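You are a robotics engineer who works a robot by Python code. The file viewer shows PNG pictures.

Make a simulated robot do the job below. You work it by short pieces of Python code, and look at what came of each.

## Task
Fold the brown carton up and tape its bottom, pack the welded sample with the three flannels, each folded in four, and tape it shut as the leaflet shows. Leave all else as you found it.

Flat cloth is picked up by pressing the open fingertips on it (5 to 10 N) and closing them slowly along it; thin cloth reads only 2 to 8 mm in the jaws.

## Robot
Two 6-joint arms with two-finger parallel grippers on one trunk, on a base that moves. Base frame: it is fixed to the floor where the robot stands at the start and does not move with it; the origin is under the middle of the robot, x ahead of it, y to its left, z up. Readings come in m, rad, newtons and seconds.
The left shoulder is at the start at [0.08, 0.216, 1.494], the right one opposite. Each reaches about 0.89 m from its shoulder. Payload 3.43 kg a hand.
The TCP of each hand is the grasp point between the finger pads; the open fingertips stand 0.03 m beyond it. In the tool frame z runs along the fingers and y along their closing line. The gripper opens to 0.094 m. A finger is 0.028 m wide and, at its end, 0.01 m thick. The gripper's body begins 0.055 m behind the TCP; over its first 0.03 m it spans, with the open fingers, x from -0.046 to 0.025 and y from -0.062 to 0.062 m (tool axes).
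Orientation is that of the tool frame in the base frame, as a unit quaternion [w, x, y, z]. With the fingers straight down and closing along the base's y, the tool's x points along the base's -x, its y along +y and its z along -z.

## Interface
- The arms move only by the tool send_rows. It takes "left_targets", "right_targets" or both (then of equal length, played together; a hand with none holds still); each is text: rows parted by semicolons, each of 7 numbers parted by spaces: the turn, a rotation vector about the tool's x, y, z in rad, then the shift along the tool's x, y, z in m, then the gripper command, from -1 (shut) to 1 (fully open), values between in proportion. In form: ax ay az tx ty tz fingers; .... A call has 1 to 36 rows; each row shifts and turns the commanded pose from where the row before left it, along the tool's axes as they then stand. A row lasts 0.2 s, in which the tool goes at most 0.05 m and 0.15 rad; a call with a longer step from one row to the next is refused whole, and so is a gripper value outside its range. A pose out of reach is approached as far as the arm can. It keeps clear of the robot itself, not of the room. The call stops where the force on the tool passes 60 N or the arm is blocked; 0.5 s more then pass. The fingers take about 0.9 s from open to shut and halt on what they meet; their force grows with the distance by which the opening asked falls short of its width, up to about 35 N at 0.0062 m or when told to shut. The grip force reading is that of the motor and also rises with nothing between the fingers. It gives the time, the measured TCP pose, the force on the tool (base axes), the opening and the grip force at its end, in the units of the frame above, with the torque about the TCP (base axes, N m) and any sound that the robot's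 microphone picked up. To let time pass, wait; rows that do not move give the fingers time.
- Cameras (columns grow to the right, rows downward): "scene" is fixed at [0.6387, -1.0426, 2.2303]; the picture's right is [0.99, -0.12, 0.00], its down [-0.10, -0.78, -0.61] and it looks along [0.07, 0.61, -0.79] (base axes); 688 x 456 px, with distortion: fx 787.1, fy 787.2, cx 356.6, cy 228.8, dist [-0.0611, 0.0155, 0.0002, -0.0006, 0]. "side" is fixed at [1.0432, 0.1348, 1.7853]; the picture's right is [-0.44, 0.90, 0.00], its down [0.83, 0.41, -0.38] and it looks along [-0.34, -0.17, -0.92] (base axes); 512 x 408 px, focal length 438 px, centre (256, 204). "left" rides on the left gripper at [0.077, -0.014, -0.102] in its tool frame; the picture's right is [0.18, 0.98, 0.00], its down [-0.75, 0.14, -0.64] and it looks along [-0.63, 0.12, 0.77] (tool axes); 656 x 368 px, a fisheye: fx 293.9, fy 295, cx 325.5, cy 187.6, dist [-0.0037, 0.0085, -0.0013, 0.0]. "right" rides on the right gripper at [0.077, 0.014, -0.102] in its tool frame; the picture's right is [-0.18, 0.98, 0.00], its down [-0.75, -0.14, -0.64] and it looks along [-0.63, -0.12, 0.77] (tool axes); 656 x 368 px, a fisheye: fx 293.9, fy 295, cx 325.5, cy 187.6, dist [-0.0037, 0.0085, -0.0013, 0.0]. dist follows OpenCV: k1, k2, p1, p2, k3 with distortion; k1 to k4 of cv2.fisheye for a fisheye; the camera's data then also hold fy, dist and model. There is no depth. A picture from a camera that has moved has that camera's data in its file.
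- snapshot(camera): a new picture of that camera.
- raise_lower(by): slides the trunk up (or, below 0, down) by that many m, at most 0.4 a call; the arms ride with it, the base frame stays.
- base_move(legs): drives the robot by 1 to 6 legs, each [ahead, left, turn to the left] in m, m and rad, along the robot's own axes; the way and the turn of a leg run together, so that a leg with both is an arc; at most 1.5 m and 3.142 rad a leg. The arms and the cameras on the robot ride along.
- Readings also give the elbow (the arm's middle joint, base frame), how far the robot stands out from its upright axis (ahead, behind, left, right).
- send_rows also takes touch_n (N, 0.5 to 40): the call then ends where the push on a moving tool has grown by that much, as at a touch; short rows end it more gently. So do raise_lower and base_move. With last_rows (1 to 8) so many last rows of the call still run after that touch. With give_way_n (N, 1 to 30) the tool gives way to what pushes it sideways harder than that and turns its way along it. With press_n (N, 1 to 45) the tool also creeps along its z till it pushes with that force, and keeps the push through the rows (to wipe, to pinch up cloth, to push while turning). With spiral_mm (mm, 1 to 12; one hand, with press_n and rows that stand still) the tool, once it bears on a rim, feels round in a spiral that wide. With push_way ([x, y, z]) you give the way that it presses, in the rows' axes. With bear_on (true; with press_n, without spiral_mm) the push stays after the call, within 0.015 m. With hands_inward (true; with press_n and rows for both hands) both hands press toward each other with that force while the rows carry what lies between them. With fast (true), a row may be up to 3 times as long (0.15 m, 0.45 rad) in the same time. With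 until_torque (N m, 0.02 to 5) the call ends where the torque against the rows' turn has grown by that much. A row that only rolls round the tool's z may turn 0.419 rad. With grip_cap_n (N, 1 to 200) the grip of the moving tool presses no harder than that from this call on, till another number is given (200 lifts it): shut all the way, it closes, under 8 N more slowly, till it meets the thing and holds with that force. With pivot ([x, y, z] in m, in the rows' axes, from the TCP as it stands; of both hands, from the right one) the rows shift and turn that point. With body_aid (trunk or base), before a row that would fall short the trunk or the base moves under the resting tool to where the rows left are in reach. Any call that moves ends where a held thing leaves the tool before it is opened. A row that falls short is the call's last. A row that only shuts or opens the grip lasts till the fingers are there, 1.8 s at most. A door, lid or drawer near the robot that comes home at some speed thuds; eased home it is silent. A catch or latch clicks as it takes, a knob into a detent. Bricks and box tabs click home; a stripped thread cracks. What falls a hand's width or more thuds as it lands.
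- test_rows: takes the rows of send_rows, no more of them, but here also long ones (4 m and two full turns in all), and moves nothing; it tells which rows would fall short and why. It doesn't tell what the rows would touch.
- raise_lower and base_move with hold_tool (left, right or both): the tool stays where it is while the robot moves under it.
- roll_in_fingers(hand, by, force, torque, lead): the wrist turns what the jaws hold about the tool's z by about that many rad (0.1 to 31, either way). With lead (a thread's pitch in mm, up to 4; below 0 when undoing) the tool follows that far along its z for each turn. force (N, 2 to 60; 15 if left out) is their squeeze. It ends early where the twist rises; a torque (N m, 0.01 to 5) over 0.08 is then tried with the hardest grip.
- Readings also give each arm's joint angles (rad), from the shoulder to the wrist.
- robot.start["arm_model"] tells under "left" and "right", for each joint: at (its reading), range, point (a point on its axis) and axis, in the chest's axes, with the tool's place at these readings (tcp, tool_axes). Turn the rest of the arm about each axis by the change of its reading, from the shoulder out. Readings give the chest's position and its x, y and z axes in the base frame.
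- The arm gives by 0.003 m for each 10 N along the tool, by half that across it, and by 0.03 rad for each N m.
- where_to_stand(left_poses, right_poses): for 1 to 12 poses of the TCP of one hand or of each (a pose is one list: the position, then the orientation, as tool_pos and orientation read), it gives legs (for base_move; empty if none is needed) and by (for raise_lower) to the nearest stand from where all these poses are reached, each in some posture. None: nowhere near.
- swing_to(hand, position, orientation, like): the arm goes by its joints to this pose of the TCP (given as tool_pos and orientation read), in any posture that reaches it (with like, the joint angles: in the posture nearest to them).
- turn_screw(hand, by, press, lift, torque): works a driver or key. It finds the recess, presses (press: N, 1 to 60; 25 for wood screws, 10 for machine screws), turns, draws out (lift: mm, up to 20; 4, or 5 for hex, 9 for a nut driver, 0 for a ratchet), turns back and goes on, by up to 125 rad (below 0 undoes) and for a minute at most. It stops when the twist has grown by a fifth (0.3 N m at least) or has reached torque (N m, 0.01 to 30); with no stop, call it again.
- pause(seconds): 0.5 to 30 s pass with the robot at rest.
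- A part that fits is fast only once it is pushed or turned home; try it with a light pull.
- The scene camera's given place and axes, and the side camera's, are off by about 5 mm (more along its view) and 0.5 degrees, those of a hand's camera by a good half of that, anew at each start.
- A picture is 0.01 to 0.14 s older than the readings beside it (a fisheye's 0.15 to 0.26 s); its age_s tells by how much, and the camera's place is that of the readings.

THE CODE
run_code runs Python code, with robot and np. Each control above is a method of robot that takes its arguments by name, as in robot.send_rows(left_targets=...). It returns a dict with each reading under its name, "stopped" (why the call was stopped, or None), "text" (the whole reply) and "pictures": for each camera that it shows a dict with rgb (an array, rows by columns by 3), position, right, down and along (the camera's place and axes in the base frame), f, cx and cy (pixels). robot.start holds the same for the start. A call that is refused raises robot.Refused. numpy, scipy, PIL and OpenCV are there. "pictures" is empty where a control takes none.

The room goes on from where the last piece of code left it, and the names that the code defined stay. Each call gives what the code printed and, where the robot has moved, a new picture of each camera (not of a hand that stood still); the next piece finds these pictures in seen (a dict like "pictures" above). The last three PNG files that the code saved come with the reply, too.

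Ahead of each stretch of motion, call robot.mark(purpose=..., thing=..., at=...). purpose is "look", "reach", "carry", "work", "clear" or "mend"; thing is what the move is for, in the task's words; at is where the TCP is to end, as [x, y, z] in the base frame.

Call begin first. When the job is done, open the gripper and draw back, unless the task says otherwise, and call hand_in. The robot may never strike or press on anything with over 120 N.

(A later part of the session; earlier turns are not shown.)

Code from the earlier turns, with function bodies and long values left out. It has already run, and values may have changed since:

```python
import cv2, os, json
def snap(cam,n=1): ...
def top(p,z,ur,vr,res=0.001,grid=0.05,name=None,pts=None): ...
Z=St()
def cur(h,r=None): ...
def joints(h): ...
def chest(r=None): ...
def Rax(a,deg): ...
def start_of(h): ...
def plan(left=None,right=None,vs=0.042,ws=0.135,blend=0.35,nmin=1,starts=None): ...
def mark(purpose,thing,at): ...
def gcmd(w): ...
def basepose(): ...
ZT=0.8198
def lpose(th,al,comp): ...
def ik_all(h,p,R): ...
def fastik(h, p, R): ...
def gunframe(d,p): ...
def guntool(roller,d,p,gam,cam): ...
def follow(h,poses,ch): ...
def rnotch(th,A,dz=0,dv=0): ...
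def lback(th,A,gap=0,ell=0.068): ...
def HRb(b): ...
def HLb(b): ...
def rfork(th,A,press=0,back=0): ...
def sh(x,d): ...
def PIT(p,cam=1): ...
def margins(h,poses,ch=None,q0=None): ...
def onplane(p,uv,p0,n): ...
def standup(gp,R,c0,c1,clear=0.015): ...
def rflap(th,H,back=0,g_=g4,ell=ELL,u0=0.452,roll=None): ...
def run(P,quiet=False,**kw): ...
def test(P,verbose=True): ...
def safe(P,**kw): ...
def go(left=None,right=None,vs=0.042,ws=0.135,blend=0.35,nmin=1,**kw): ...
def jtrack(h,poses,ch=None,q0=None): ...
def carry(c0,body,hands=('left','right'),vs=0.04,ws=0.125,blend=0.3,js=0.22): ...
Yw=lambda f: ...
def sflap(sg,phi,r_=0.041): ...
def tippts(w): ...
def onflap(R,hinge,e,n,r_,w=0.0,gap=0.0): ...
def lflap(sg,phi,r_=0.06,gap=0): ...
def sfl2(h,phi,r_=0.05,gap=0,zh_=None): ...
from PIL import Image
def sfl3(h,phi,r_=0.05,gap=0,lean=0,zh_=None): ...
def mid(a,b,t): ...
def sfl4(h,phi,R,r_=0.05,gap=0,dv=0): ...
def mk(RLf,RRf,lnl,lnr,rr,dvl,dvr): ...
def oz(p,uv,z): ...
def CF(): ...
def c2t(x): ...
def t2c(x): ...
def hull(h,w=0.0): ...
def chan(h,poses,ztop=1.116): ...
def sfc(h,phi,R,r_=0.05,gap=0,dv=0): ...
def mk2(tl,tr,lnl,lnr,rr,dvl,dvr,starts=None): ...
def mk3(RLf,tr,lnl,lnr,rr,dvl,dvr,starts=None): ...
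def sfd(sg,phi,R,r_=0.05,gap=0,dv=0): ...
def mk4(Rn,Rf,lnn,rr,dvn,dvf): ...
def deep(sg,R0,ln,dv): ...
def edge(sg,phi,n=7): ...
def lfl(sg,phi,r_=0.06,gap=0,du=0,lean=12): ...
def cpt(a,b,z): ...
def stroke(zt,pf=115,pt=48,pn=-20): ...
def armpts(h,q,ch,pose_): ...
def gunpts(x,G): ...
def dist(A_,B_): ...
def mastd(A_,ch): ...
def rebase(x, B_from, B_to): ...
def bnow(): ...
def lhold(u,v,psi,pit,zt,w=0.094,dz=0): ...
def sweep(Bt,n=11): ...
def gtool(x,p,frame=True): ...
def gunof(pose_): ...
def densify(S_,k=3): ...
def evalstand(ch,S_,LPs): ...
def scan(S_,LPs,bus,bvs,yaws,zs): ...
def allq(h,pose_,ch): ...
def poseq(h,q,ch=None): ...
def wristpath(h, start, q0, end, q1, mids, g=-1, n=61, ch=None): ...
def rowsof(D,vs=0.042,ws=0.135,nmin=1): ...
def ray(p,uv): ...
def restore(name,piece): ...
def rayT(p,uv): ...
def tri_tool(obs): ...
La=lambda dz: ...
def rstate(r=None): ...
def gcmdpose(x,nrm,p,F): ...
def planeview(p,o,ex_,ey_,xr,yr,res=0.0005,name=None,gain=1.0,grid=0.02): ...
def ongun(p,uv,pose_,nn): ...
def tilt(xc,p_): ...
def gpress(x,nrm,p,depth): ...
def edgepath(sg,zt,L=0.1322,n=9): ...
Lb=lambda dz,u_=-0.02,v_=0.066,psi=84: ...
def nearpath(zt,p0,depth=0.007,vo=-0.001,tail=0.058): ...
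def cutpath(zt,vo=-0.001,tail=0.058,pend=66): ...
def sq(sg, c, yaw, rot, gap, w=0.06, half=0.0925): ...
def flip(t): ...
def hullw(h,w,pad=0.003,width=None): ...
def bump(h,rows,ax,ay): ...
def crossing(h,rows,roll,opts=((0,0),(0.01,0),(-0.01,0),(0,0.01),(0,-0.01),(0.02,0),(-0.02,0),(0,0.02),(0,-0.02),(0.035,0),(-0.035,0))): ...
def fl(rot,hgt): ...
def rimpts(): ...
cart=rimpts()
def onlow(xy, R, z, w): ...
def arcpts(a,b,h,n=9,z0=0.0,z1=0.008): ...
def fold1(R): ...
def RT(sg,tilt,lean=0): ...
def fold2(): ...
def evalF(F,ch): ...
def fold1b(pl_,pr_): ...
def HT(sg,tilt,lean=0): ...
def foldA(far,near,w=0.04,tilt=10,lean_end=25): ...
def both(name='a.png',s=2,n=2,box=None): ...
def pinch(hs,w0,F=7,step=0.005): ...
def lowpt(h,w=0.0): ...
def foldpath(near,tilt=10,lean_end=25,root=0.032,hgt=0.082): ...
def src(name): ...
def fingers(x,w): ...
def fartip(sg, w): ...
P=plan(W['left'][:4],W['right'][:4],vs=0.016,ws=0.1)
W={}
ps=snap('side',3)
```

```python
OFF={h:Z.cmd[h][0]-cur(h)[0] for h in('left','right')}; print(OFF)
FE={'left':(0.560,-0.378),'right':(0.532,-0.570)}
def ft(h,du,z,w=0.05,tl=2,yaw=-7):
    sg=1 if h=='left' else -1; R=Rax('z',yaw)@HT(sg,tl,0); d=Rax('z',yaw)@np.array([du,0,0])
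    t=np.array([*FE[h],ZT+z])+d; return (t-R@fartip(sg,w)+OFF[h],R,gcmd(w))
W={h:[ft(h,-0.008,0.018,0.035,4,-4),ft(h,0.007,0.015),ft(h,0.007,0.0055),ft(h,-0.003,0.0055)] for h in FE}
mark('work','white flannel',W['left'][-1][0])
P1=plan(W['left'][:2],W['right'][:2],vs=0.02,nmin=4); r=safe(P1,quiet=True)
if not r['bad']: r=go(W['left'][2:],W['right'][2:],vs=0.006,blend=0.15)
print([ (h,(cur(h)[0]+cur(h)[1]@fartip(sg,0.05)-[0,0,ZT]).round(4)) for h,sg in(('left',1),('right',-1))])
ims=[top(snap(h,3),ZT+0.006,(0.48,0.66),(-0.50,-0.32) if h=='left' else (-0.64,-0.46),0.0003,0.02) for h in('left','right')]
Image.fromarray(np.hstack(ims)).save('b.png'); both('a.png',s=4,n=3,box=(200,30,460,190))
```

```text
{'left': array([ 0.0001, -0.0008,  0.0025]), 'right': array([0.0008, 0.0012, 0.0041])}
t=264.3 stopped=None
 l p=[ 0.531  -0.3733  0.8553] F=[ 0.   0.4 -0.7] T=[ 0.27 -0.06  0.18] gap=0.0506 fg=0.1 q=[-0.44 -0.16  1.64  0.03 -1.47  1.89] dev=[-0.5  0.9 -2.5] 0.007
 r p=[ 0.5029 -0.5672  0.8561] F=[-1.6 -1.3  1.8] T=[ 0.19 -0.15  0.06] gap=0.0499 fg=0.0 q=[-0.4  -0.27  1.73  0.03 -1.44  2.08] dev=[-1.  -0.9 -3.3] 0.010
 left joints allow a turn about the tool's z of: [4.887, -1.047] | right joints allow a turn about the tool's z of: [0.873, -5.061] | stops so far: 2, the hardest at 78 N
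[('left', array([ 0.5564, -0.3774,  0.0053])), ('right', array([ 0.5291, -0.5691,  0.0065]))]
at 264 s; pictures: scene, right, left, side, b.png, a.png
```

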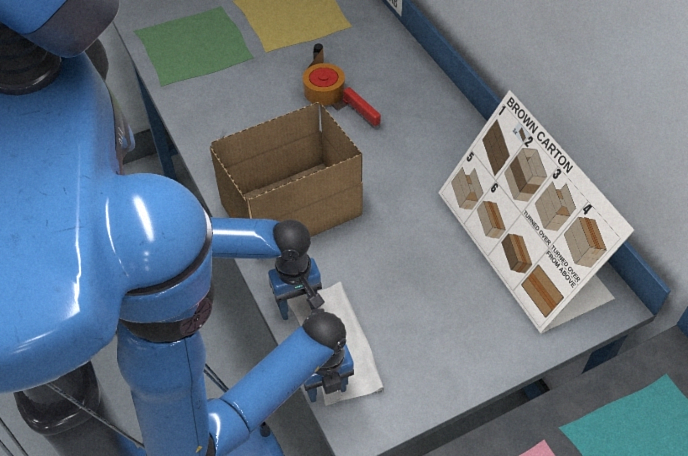

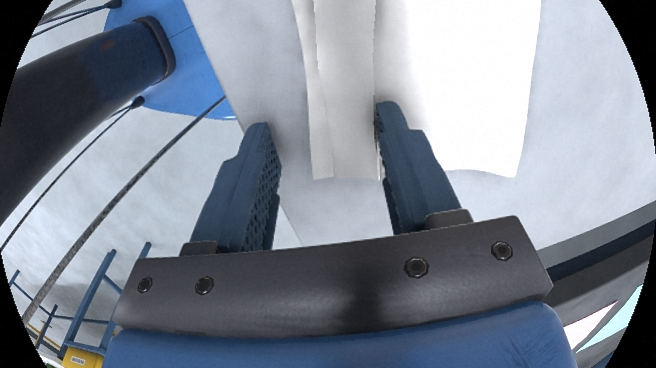

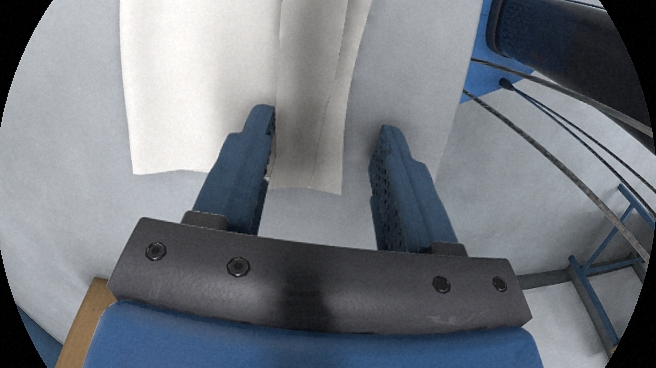

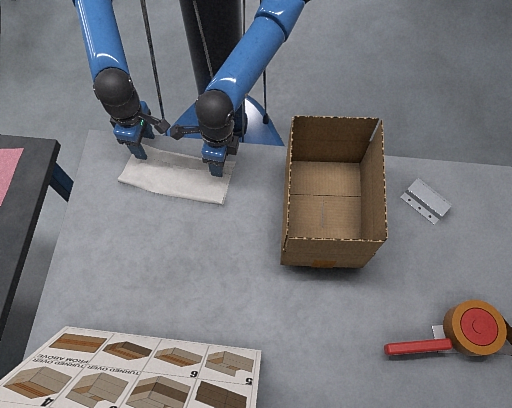

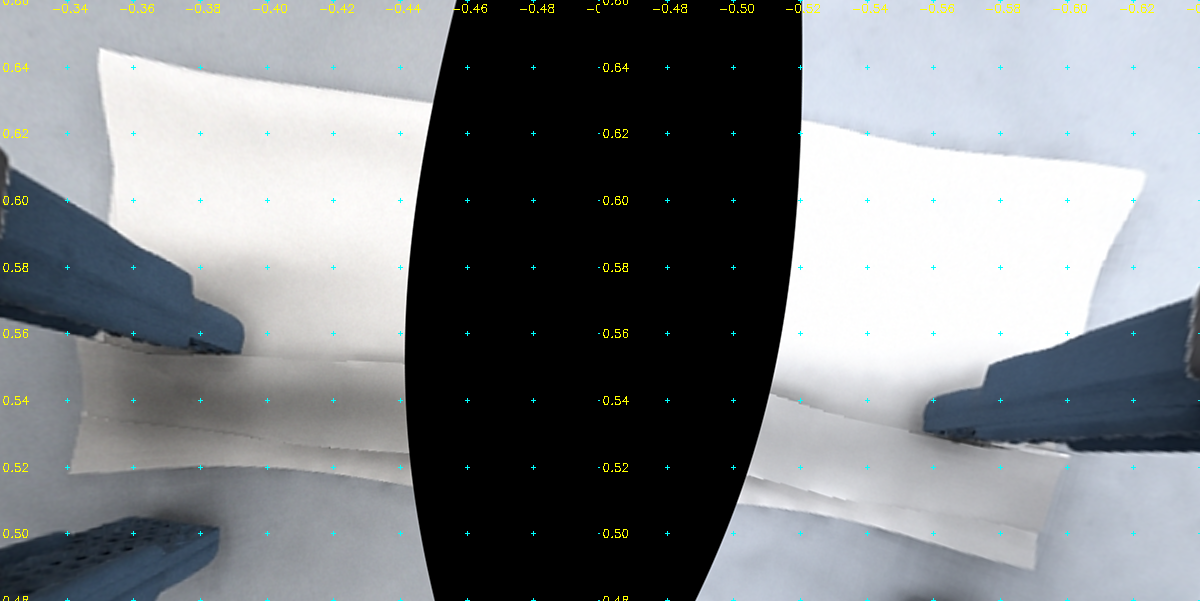

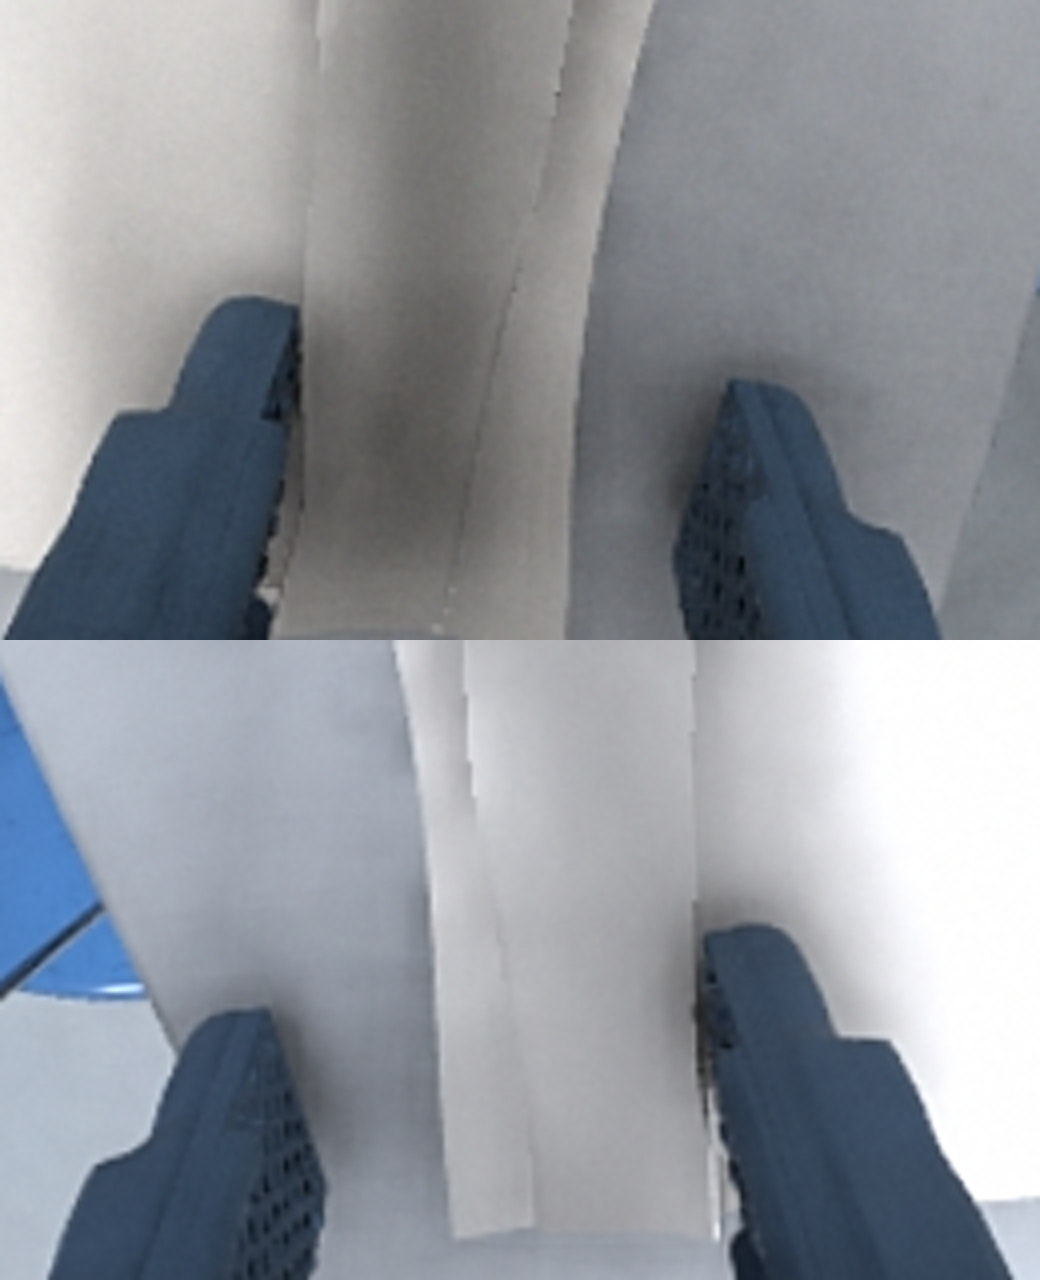

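```python
W={h:[ft(h,-0.0065,0.0115),ft(h,-0.012,0.017),ft(h,-0.022,0.020),ft(h,-0.040,0.019),ft(h,-0.056,0.016)] for h in FE}
mark('work','white flannel',W['left'][-1][0])
r=go(W['left'],W['right'],vs=0.008)
ims=[top(snap(h,3),ZT+0.006,(0.46,0.66),(-0.50,-0.32) if h=='left' else (-0.64,-0.46),0.0003,0.02) for h in('left','right')]
Image.fromarray(np.hstack(ims)).save('b.png')
ps=snap('side',3); top(ps,ZT+0.006,(0.46,0.67),(-0.64,-0.32),0.0003,0.02,'a.png');
```

```text
t=266.6 stopped=None
 l p=[ 0.4779 -0.3671  0.8658] F=[ 0.2  0.9 -2. ] T=[ 0.38 -0.19  0.29] gap=0.0506 fg=0.1 q=[-0.51 -0.3   1.79  0.03 -1.48  1.96] dev=[-0.9  0.7 -2.5] 0.010
 r p=[ 0.4498 -0.5605  0.8664] F=[-0.6 -1.5  1.9] T=[ 0.27 -0.13  0.04] gap=0.0499 fg=0.0 q=[-0.53 -0.39  1.86  0.03 -1.44  2.21] dev=[-1.5 -0.6 -3.5] 0.011
 left joints allow a turn about the tool's z of: [4.887, -1.047] | right joints allow a turn about the tool's z of: [0.698, -5.061] | stops so far: 2, the hardest at 78 N
at 267 s; pictures: scene, right, left, side, b.png, a.png
```

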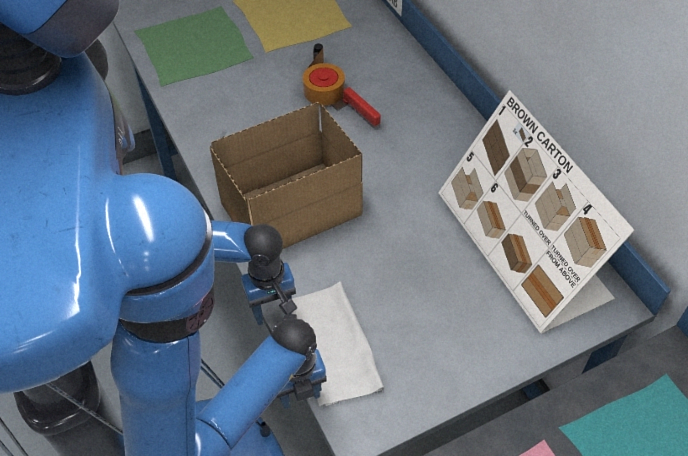

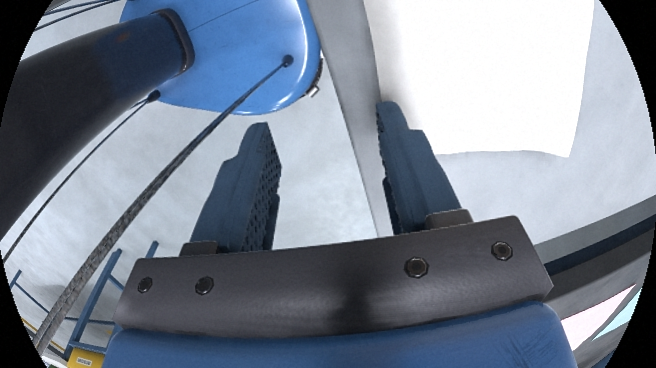

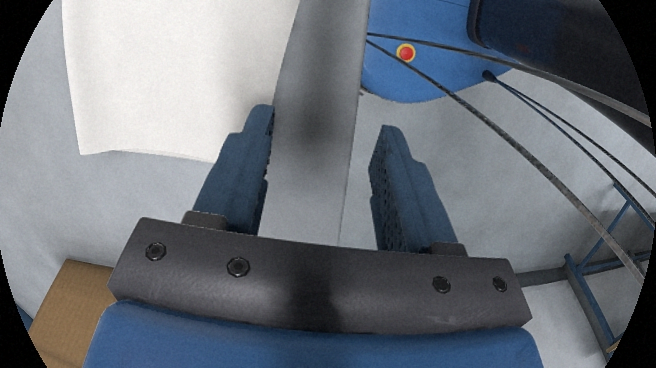

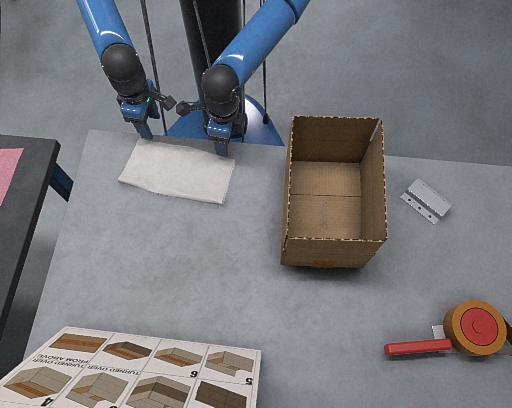

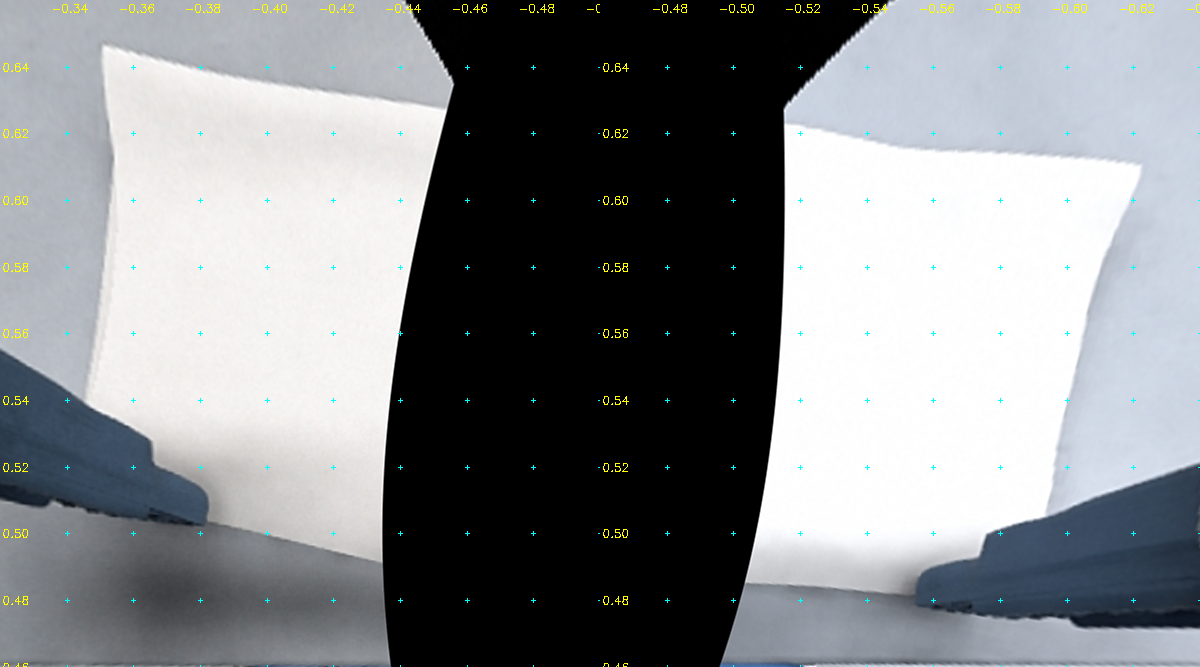

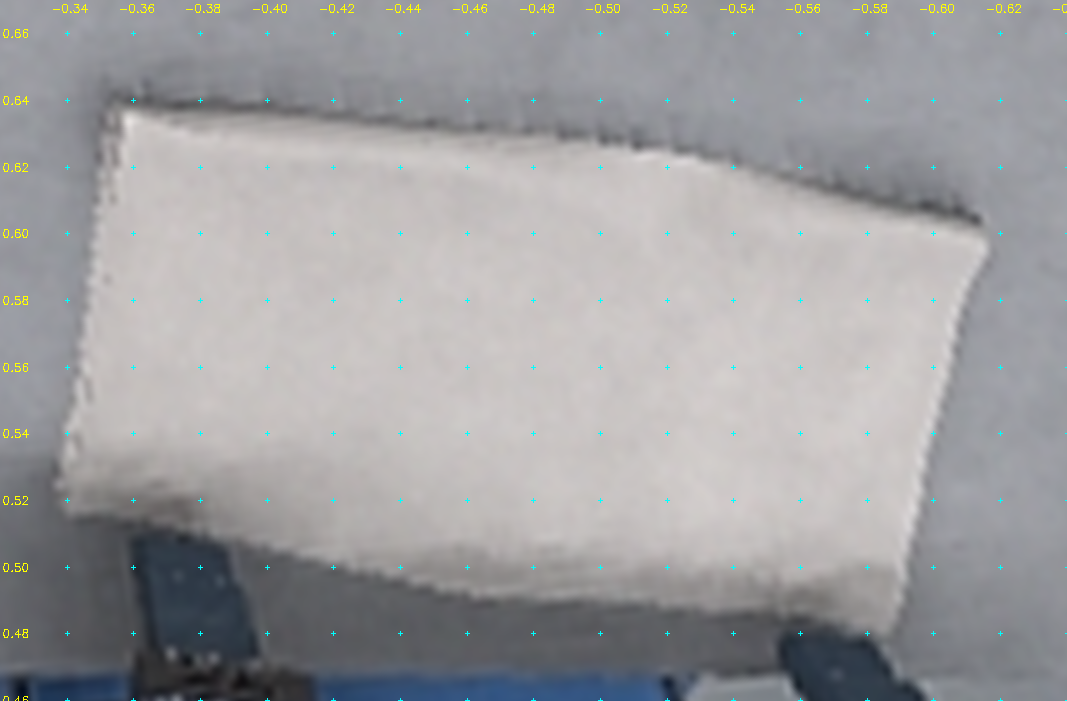

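```python
print(hull('left').shape,hullw('left',0.04).shape, cart.shape, cart.min(0),cart.max(0))
import dis
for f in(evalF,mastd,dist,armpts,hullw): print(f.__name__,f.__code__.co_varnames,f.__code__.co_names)
H0=hullw('right',0.02)
for z0 in np.arange(0.03,-0.24,-0.02):
    m=(H0[:,2]<=z0)&(H0[:,2]>z0-0.02)
    if m.any(): print('%.2f'%z0,H0[m].min(0)[:2].round(3),H0[m].max(0)[:2].round(3),m.sum())
print(chest(),basepose())
```

```text
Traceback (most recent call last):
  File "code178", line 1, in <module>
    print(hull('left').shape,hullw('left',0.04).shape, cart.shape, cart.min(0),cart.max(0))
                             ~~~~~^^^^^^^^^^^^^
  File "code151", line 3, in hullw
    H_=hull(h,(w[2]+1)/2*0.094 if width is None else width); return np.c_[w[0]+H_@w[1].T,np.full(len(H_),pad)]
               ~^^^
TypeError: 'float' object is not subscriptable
at 267 s; pictures: none, as the robot has not moved
```

```python
print(hull('left').shape, cart.shape, cart.min(0),cart.max(0))
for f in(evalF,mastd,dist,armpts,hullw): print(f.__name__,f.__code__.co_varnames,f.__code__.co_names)
H0=hull('right',0.02)
for z0 in np.arange(0.035,-0.26,-0.02):
    m=(H0[:,2]<=z0)&(H0[:,2]>z0-0.02)
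    if m.any(): print('%.3f'%z0,H0[m].min(0)[:2].round(3),H0[m].max(0)[:2].round(3),m.sum())
print(chest(),basepose())
print(armpts('right',joints('right'),chest(),cur('right')).round(3)[::3])
print(evalF({'left':[cur('left')+(0,)],'right':[cur('right')+(0,)]},chest()))
```

```text
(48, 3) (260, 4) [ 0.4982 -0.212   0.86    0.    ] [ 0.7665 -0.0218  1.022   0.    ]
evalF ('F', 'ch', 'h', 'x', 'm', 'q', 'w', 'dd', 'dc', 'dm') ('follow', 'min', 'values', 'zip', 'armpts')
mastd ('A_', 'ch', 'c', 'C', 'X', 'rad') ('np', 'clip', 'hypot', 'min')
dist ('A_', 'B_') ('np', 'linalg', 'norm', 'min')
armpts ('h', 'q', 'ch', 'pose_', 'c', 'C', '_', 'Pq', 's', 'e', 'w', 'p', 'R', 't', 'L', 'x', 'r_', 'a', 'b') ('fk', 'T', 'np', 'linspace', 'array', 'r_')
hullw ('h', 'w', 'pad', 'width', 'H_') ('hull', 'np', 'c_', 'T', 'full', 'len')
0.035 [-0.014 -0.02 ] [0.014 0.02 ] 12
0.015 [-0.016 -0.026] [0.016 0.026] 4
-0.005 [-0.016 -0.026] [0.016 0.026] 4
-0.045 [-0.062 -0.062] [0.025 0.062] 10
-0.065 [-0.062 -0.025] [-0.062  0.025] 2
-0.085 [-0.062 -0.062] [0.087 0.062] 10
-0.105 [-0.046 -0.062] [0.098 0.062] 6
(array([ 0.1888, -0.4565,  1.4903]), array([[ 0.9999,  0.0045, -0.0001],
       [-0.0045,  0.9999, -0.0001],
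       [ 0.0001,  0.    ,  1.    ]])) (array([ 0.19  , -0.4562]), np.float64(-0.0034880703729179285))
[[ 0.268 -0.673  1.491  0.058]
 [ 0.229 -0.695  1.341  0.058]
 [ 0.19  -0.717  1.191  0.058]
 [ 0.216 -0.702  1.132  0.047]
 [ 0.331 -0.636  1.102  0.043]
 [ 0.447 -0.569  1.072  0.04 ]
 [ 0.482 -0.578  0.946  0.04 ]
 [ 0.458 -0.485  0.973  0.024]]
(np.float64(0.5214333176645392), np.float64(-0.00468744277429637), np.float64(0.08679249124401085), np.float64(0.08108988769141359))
at 267 s; pictures: none, as the robot has not moved
```

```python
def chk(P,ch=None,obst=None,q0=None,others=True):
    ch=ch or chest(); obst=cart if obst is None else obst; A={}; n=len(next(iter(P.values()))); s=''
    for h in('left','right'):
        X=P.get(h) or ([cur(h)+(Z.g[h],)]*n if others else None)
        if X is None: continue
        qq=(q0 or {}).get(h); Q=jtrack(h,X,ch,qq)
        A[h]=[np.r_[armpts(h,q,ch,x[:2]),hullw(h,x)] for q,x in zip(Q,X)]
        if h in P:
            dc=[dist(a,obst) for a in A[h]]; dm=[mastd(a,ch) for a in A[h]]
            s+='%s %s | carton %.3f@%d mast %.3f lowest %.4f\n'%(h,margins(h,X,ch,qq),min(dc),int(np.argmin(dc)),min(dm),min((a[:,2]-a[:,3]).min() for a in A[h])-ZT+0.003)
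    if len(A)==2: dd=[dist(a,b) for a,b in zip(A['left'],A['right'])]; s+='arms %.3f@%d of %d (end %.3f)'%(min(dd),int(np.argmin(dd)),n,dd[-1])
    print(s)
def HV(yaw,pit=85,roll=0):
    # closing along v (turned by yaw), camera toward the robot; roll>0: fingers point to +v
    return Rax('z',yaw)@Rax('u',roll)@PIT(pit)
print(HV(0,90,20)[:,2])
Rp=HV(-12,85); e=np.array([0.541,-0.603]); dv_=(Rax('z',-12)@np.array([0,1,0]))[:2]; a=e+dv_*0.030
WR=[(cur('right')[0]+[0.02,-0.01,0.035],mid(cur('right')[1],Rp,0.25),gcmd(0.045)),onlow(a,Rp,ZT+0.04,0.04),onlow(a,Rp,ZT+0.0075,0.04)]
RS=Rax('z',-37)@HT(1,0,0)
LP=(np.array([0.47,-0.17,1.12]),Rax('v',-45)@Rax('z',-20)@HT(1,0,0),gcmd(0.06))
WL=[(cur('left')[0]+[-0.01,0.02,0.06],mid(cur('left')[1],LP[1],0.15),gcmd(0.05)),(np.array([0.455,-0.31,1.07]),mid(cur('left')[1],LP[1],0.7),gcmd(0.06)),LP]
P=plan(WL,WR); chk(P); test(P)
F2=[onlow(p,HV(y,85,-rl),ZT+z,0) for (p,z),rl,y in zip(arcpts(a,np.array([0.573,-0.41]),0.078,z0=0.004,z1=0.013),np.linspace(2,20,8),np.linspace(-12,-6,8))]
chk({'right':F2,'left':[LP]*8})
```

```text
[ 0.      0.342  -0.9397]
left mar [ 0.95  0.28 -0.09  2.26  0.47  1.04]  min|q6| 1.10 maxdq 0.46 Dmax 0.471 end [ 0.91 -0.76  2.64  0.61 -1.37  0.35] | carton 0.053@10 mast -0.082 lowest 0.0270
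right mar [1.35 0.77 0.62 2.82 0.45 0.84]  min|q6| 1.41 maxdq 0.15 Dmax 0.518 end [-0.36 -0.16  1.65 -0.05 -1.41  0.57] | carton 0.252@0 mast 0.073 lowest 0.0075
arms -0.003@0 of 14 (end 0.172)
TEST: left hand would fall short: row 9, 10, 11, 12, 13, 14 (row 9: joint 3 at its end (1 is at the shoulder); short by 0.018 m and 0.035 rad; no clear posture reaches the last pose from here; it does with the base -0.141 m ahead and 0.141 to the left; it does with the tool turned by [0.384, -0.052, 0.349] rad about the base axes; with body_aid the robot looks for a place from which the rows are in reach)
left mar [ 0.95  0.39 -0.08  2.26  0.63  2.65]  min|q6| 1.37 maxdq 0.00 Dmax 0.243 end [ 0.91 -0.76  2.64  0.61 -1.37  0.35] | carton 0.060@0 mast -0.082 lowest 0.2520
right mar [1.03 1.01 0.8  2.59 0.22 2.05]  min|q6| 1.53 maxdq 0.25 Dmax 0.632 end [-0.84  0.34  1.01 -0.27 -1.58  0.95] | carton 0.087@7 mast 0.052 lowest 0.0130
arms 0.121@7 of 8 (end 0.121)
at 267 s; pictures: scene, side
```

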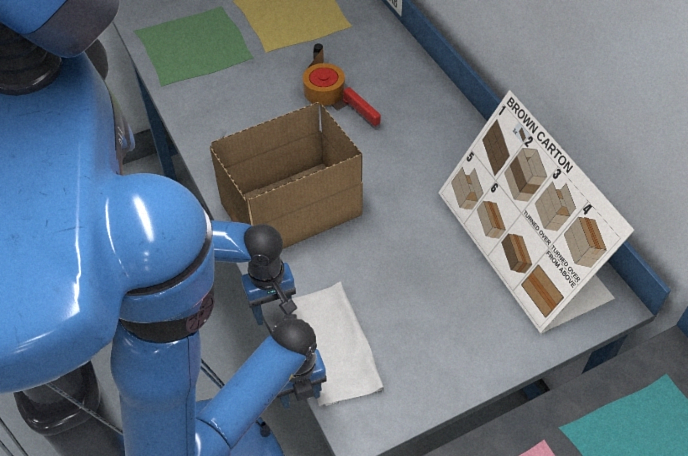

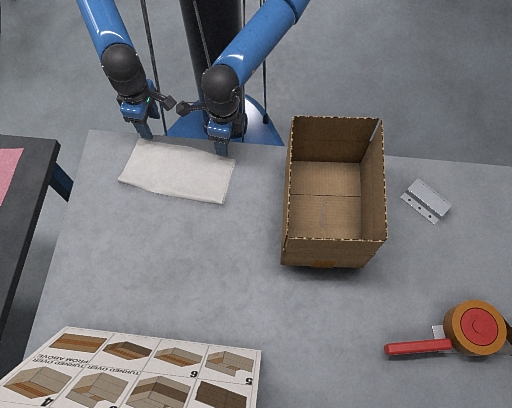

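```python
for LPp,ln in(((0.66,-0.17,1.11),50),((0.68,-0.15,1.12),50),((0.66,-0.12,1.11),45)):
    LP=(np.array(LPp),Rax('v',-ln)@Rax('z',-15)@HT(1,0,0),gcmd(0.06))
    WL=[(cur('left')[0]+[0.03,0.02,0.06],mid(cur('left')[1],LP[1],0.2),gcmd(0.05)),(np.array([0.60,-0.32,1.08]),mid(cur('left')[1],LP[1],0.75),gcmd(0.06)),LP]
    P=plan(WL,WR); chk(P); test(P); chk({'right':F2,'left':[LP]*8})
```

```text
left mar [1.36 0.79 0.2  2.62 0.5  1.05]  min|q6| 1.20 maxdq 0.14 Dmax 0.473 end [ 0.3  -0.26  2.3   0.24 -1.2   1.03] | carton 0.029@10 mast 0.043 lowest 0.0272
right mar [1.35 0.77 0.62 2.82 0.45 0.84]  min|q6| 1.41 maxdq 0.15 Dmax 0.518 end [-0.36 -0.16  1.65 -0.05 -1.41  0.57] | carton 0.252@0 mast 0.073 lowest 0.0075
arms -0.002@0 of 14 (end 0.276)
TEST: every row is in reach
left mar [1.57 0.9  0.27 2.62 0.81 1.98]  min|q6| 1.20 maxdq 0.00 Dmax 0.348 end [ 0.3  -0.26  2.3   0.24 -1.2   1.03] | carton 0.050@0 mast 0.043 lowest 0.2418
right mar [1.03 1.01 0.8  2.59 0.22 2.05]  min|q6| 1.53 maxdq 0.25 Dmax 0.632 end [-0.84  0.34  1.01 -0.27 -1.58  0.95] | carton 0.087@7 mast 0.052 lowest 0.0130
arms 0.065@6 of 8 (end 0.071)
left mar [1.36 0.79 0.2  2.59 0.5  1.05]  min|q6| 1.26 maxdq 0.14 Dmax 0.472 end [ 0.35 -0.17  2.26  0.28 -1.26  0.99] | carton 0.033@9 mast 0.050 lowest 0.0279
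right mar [1.35 0.77 0.62 2.82 0.45 0.84]  min|q6| 1.41 maxdq 0.15 Dmax 0.518 end [-0.36 -0.16  1.65 -0.05 -1.41  0.57] | carton 0.252@0 mast 0.073 lowest 0.0075
arms -0.002@0 of 14 (end 0.300)
TEST: every row is in reach
left mar [1.52 0.98 0.31 2.59 0.75 2.01]  min|q6| 1.26 maxdq 0.00 Dmax 0.360 end [ 0.35 -0.17  2.26  0.28 -1.26  0.99] | carton 0.070@0 mast 0.057 lowest 0.2518
right mar [1.03 1.01 0.8  2.59 0.22 2.05]  min|q6| 1.53 maxdq 0.25 Dmax 0.632 end [-0.84  0.34  1.01 -0.27 -1.58  0.95] | carton 0.087@7 mast 0.052 lowest 0.0130
arms 0.088@6 of 8 (end 0.092)
left mar [1.37 0.81 0.2  2.54 0.48 1.05]  min|q6| 1.38 maxdq 0.15 Dmax 0.472 end [ 0.46 -0.15  2.25  0.32 -1.38  0.91] | carton 0.027@9 mast 0.048 lowest 0.0283
right mar [1.35 0.77 0.62 2.82 0.45 0.84]  min|q6| 1.41 maxdq 0.15 Dmax 0.518 end [-0.36 -0.16  1.65 -0.05 -1.41  0.57] | carton 0.252@0 mast 0.073 lowest 0.0075
arms -0.001@0 of 14 (end 0.301)
TEST: every row is in reach
left mar [1.4  1.   0.31 2.54 0.63 2.09]  min|q6| 1.38 maxdq 0.00 Dmax 0.361 end [ 0.46 -0.15  2.25  0.32 -1.38  0.91] | carton 0.082@0 mast 0.058 lowest 0.2422
right mar [1.03 1.01 0.8  2.59 0.22 2.05]  min|q6| 1.53 maxdq 0.25 Dmax 0.632 end [-0.84  0.34  1.01 -0.27 -1.58  0.95] | carton 0.087@7 mast 0.052 lowest 0.0130
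arms 0.112@7 of 8 (end 0.112)
at 267 s; pictures: scene, side
```

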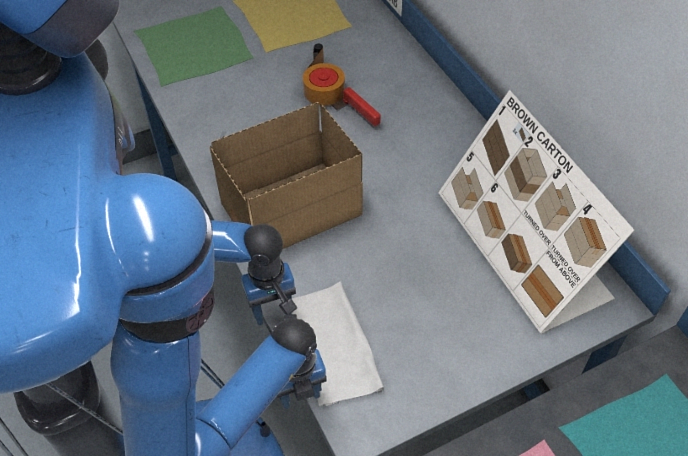

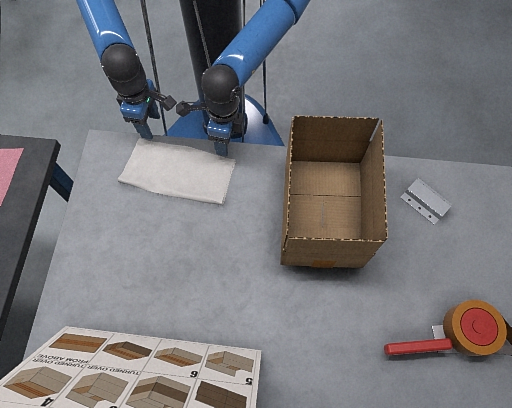

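```python
def resync(*hs):
    for h in hs or('left','right'):
        if h in Z.cmd: Z.cmd[h]=(cur(h)[0],Z.cmd[h][1])
resync()
LP=(np.array([0.68,-0.14,1.125]),Rax('v',-50)@Rax('z',-15)@HT(1,0,0),gcmd(0.06))
WL=[(cur('left')[0]+[0.03,0.02,0.06],mid(cur('left')[1],LP[1],0.2),gcmd(0.05)),(np.array([0.60,-0.33,1.10]),mid(cur('left')[1],LP[1],0.75),gcmd(0.06)),LP]
P=plan(WL,WR); chk(P)
mark('reach','white flannel',WR[-1][0]); r=safe(P)
top(snap('right',3),ZT+0.005,(0.44,0.68),(-0.68,-0.46),0.0003,0.02,'a.png',pts=[[*a,0],[*e,0]]); print(lowpt('right',0.04)-[0,0,ZT])
```

```text
left mar [1.36 0.8  0.17 2.56 0.49 1.05]  min|q6| 1.28 maxdq 0.16 Dmax 0.473 end [ 0.38 -0.16  2.26  0.3  -1.28  0.97] | carton 0.044@10 mast 0.052 lowest 0.0261
right mar [1.35 0.77 0.62 2.82 0.45 0.84]  min|q6| 1.41 maxdq 0.15 Dmax 0.518 end [-0.36 -0.16  1.65 -0.05 -1.41  0.57] | carton 0.253@0 mast 0.073 lowest 0.0075
arms -0.000@0 of 14 (end 0.302)
t=270.0 stopped=None
 l p=[ 0.6816 -0.1412  1.1251] F=[-0.8  0.1  0. ] T=[-0.12 -0.33  0.08] gap=0.0586 fg=0.1 q=[ 0.38 -0.15  2.26  0.3  -1.29  0.97] dev=[ 1.6 -1.2  0.1] 0.005
 r p=[ 0.5588 -0.5765  0.8584] F=[-0.4  0.6  0.1] T=[0.05 0.07 0.1 ] gap=0.0410 fg=0.0 q=[-0.35 -0.16  1.65 -0.04 -1.42  0.56] dev=[ 0.4 -0.5 -0. ] 0.004
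 left joints allow a turn about the tool's z of: [3.84, -1.92] | right joints allow a turn about the tool's z of: [2.443, -3.491] | stops so far: 2, the hardest at 78 N
[ 0.5476 -0.5742  0.0078]
at 270 s; pictures: scene, right, left, side, a.png
```

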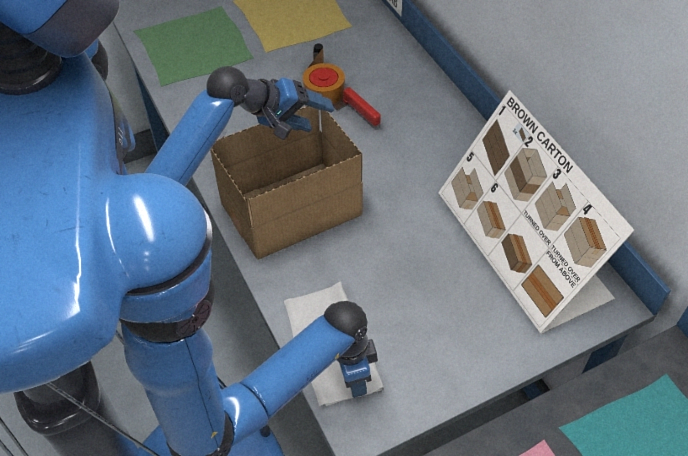

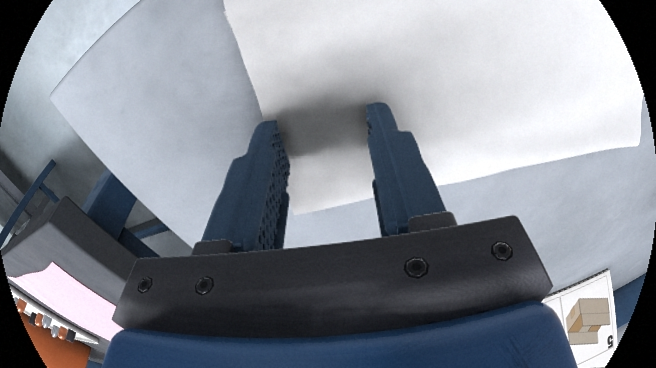

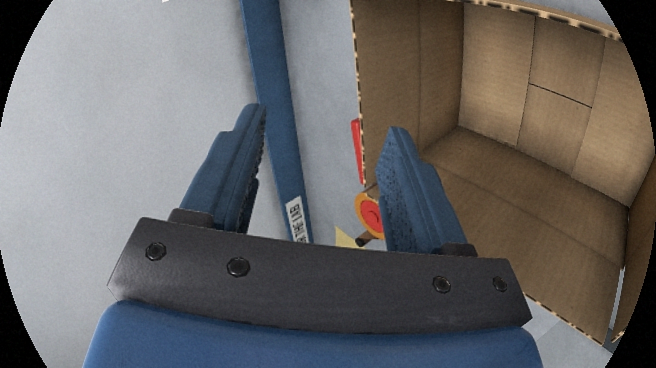

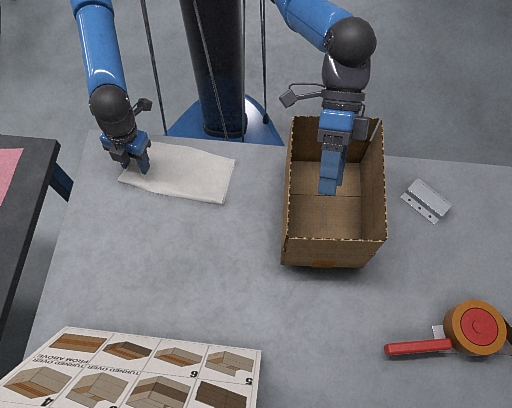

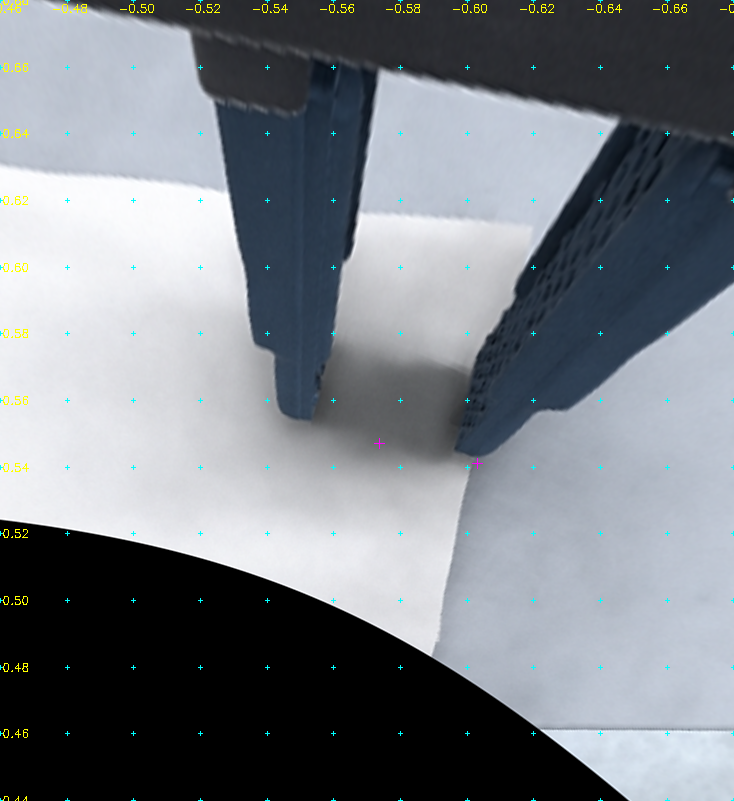

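```python
r=go(right=[sh(start_of('right')[:2]+(gcmd(0.04),),[-0.006,0.005,-0.003])],quiet=True)
mark('reach','white flannel',cur('right')[0]); r=pinch(['right'],0.04,F=7,step=0.006)
print(lowpt('right')-[0,0,ZT])
p=snap('right',3); Image.fromarray(cv2.resize(p['rgb'][:260,130:],None,fx=2.4,fy=2.4,interpolation=cv2.INTER_CUBIC)).save('a.png')
ps=snap('side',3); top(ps,ZT+0.006,(0.46,0.67),(-0.66,-0.32),0.0003,0.02,'b.png');
```

```text
t=274.5 stopped=None
 r p=[ 0.5539 -0.5709  0.8532] F=[-1.7 -0.2  8.8] T=[-0.14  0.04  0.  ] gap=0.0090 fg=35.0 q=[-0.38 -0.17  1.63 -0.05 -1.4   0.59]
 right joints allow a turn about the tool's z of: [2.269, -3.491] | stops so far: 2, the hardest at 78 N
[ 0.5428 -0.5686  0.0025]
at 275 s; pictures: scene, right, side, a.png, b.png
```

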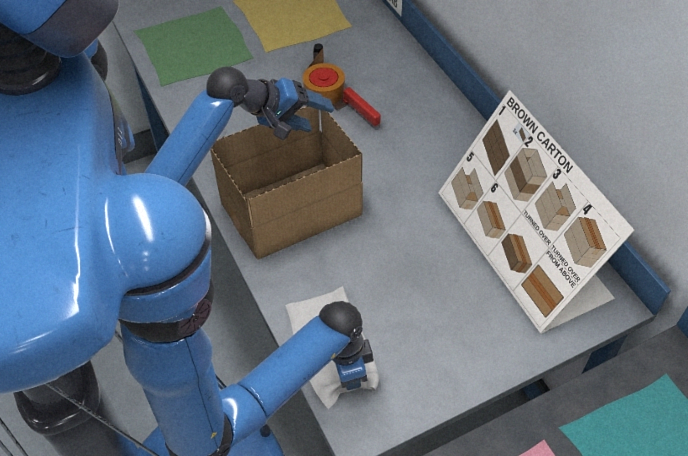

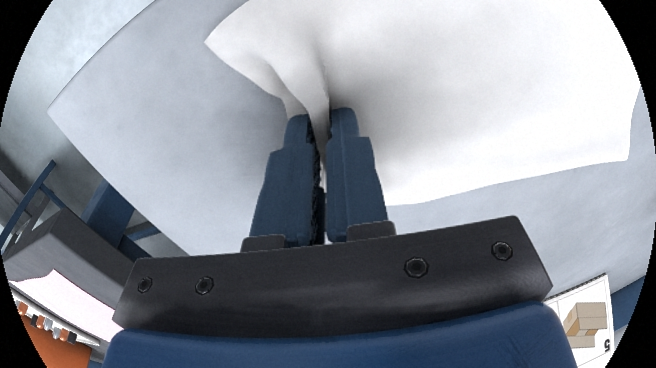

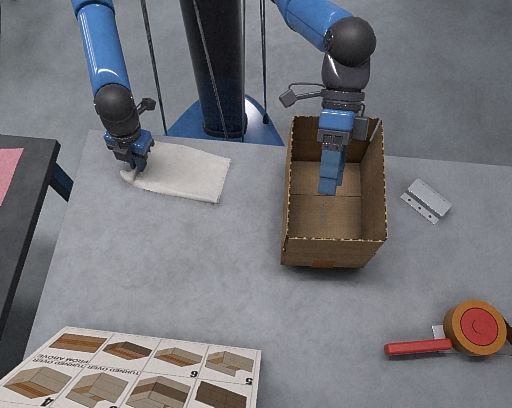

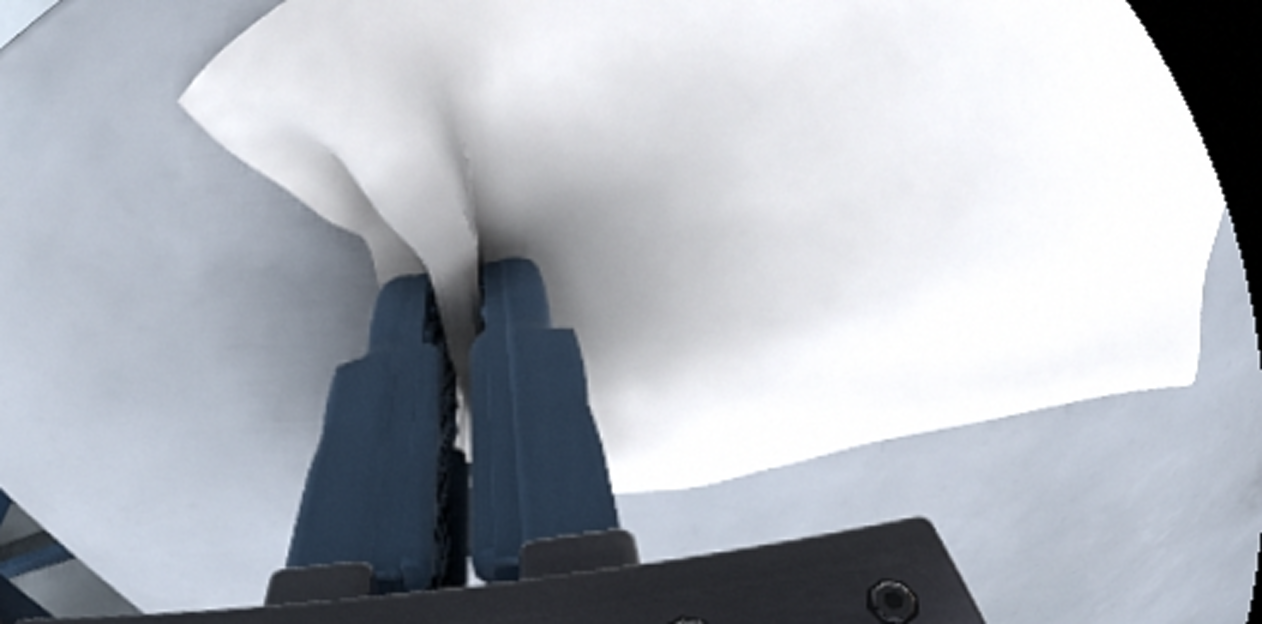

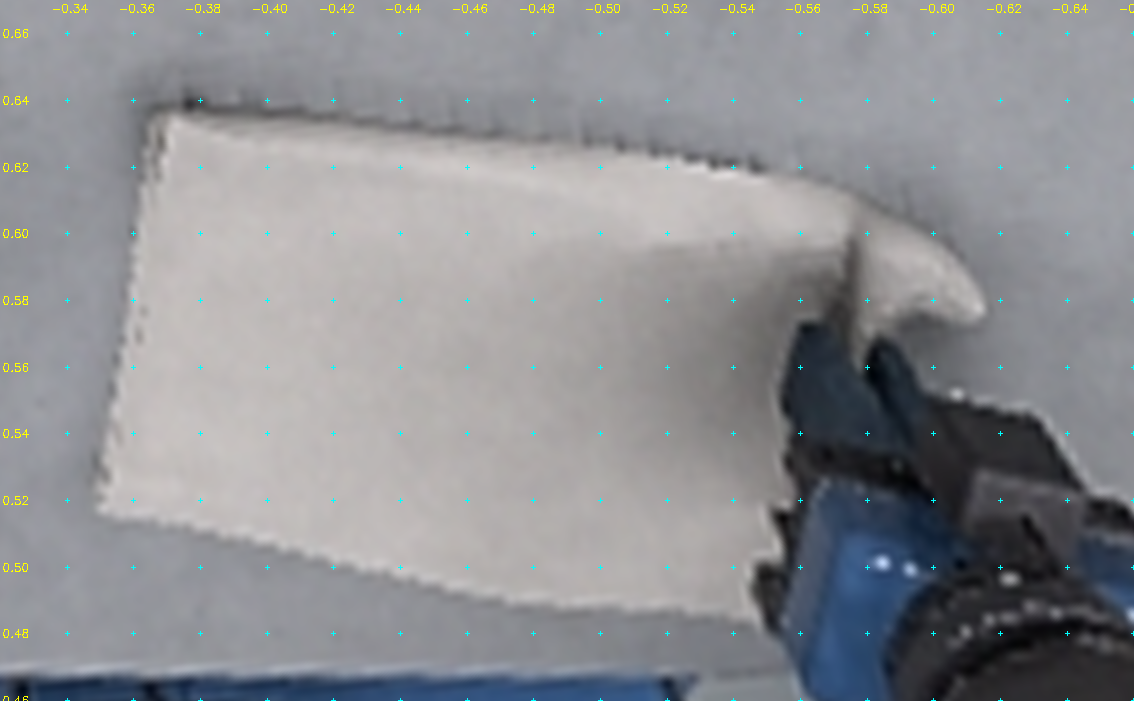

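```python
def tipc(h,x=None):
    p,R=(x or cur(h))[:2]; return p+R@np.array([0,0,0.03])
def ontip(xy,R,z,w=0.0):
    # fingertip centre over xy, lowest fingertip edge at height z
    X=tippts(max(w,0.008))@R.T; c=R@np.array([0,0,0.03]); return (np.array([xy[0]-c[0],xy[1]-c[1],z-X[:,2].min()]),R,gcmd(w) if w>0 else -1)
a=tipc('right')[:2]; b=np.array([0.573,-0.405]); print(a)
F2=[ontip(p,HV(y,85,-rl),ZT+z) for (p,z),rl,y in zip(arcpts(a,b,0.072,z0=0.004,z1=0.016),np.linspace(2,22,8),np.linspace(-12,-7,8))]
P=plan(right=F2,vs=0.018); chk(P); n=len(P['right']); print(n)
mark('work','white flannel',F2[-1][0]); k=int(n*0.55)
r=safe({'right':P['right'][:k]})
Image.fromarray(np.hstack([cv2.resize(snap('side',3)['rgb'][90:230,90:270],None,fx=4,fy=4,interpolation=cv2.INTER_CUBIC),cv2.resize(snap('scene',3)['rgb'][270:410,260:420],None,fx=4,fy=4,interpolation=cv2.INTER_CUBIC)])).save('a.png')
```

```text
[ 0.5565 -0.5715]
right mar [0.98 0.99 0.81 2.58 0.21 1.99]  min|q6| 1.42 maxdq 0.12 Dmax 0.635 end [-0.88  0.36  0.98 -0.28 -1.62  1.01] | carton 0.071@15 mast 0.048 lowest 0.0078
arms 0.088@13 of 16 (end 0.091)
16
t=276.6 stopped=None
 r p=[ 0.5615 -0.4869  0.9302] F=[-1.1 -0.6 -0.7] T=[ 0.04 -0.16  0.03] gap=0.0090 fg=34.9 q=[-0.67  0.01  1.69 -0.18 -1.76  0.8 ] dev=[-1.1 -0.2 -2.2] 0.005
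 right joints allow a turn about the tool's z of: [2.094, -3.665] | stops so far: 2, the hardest at 78 N
at 277 s; pictures: scene, right, side, a.png
```

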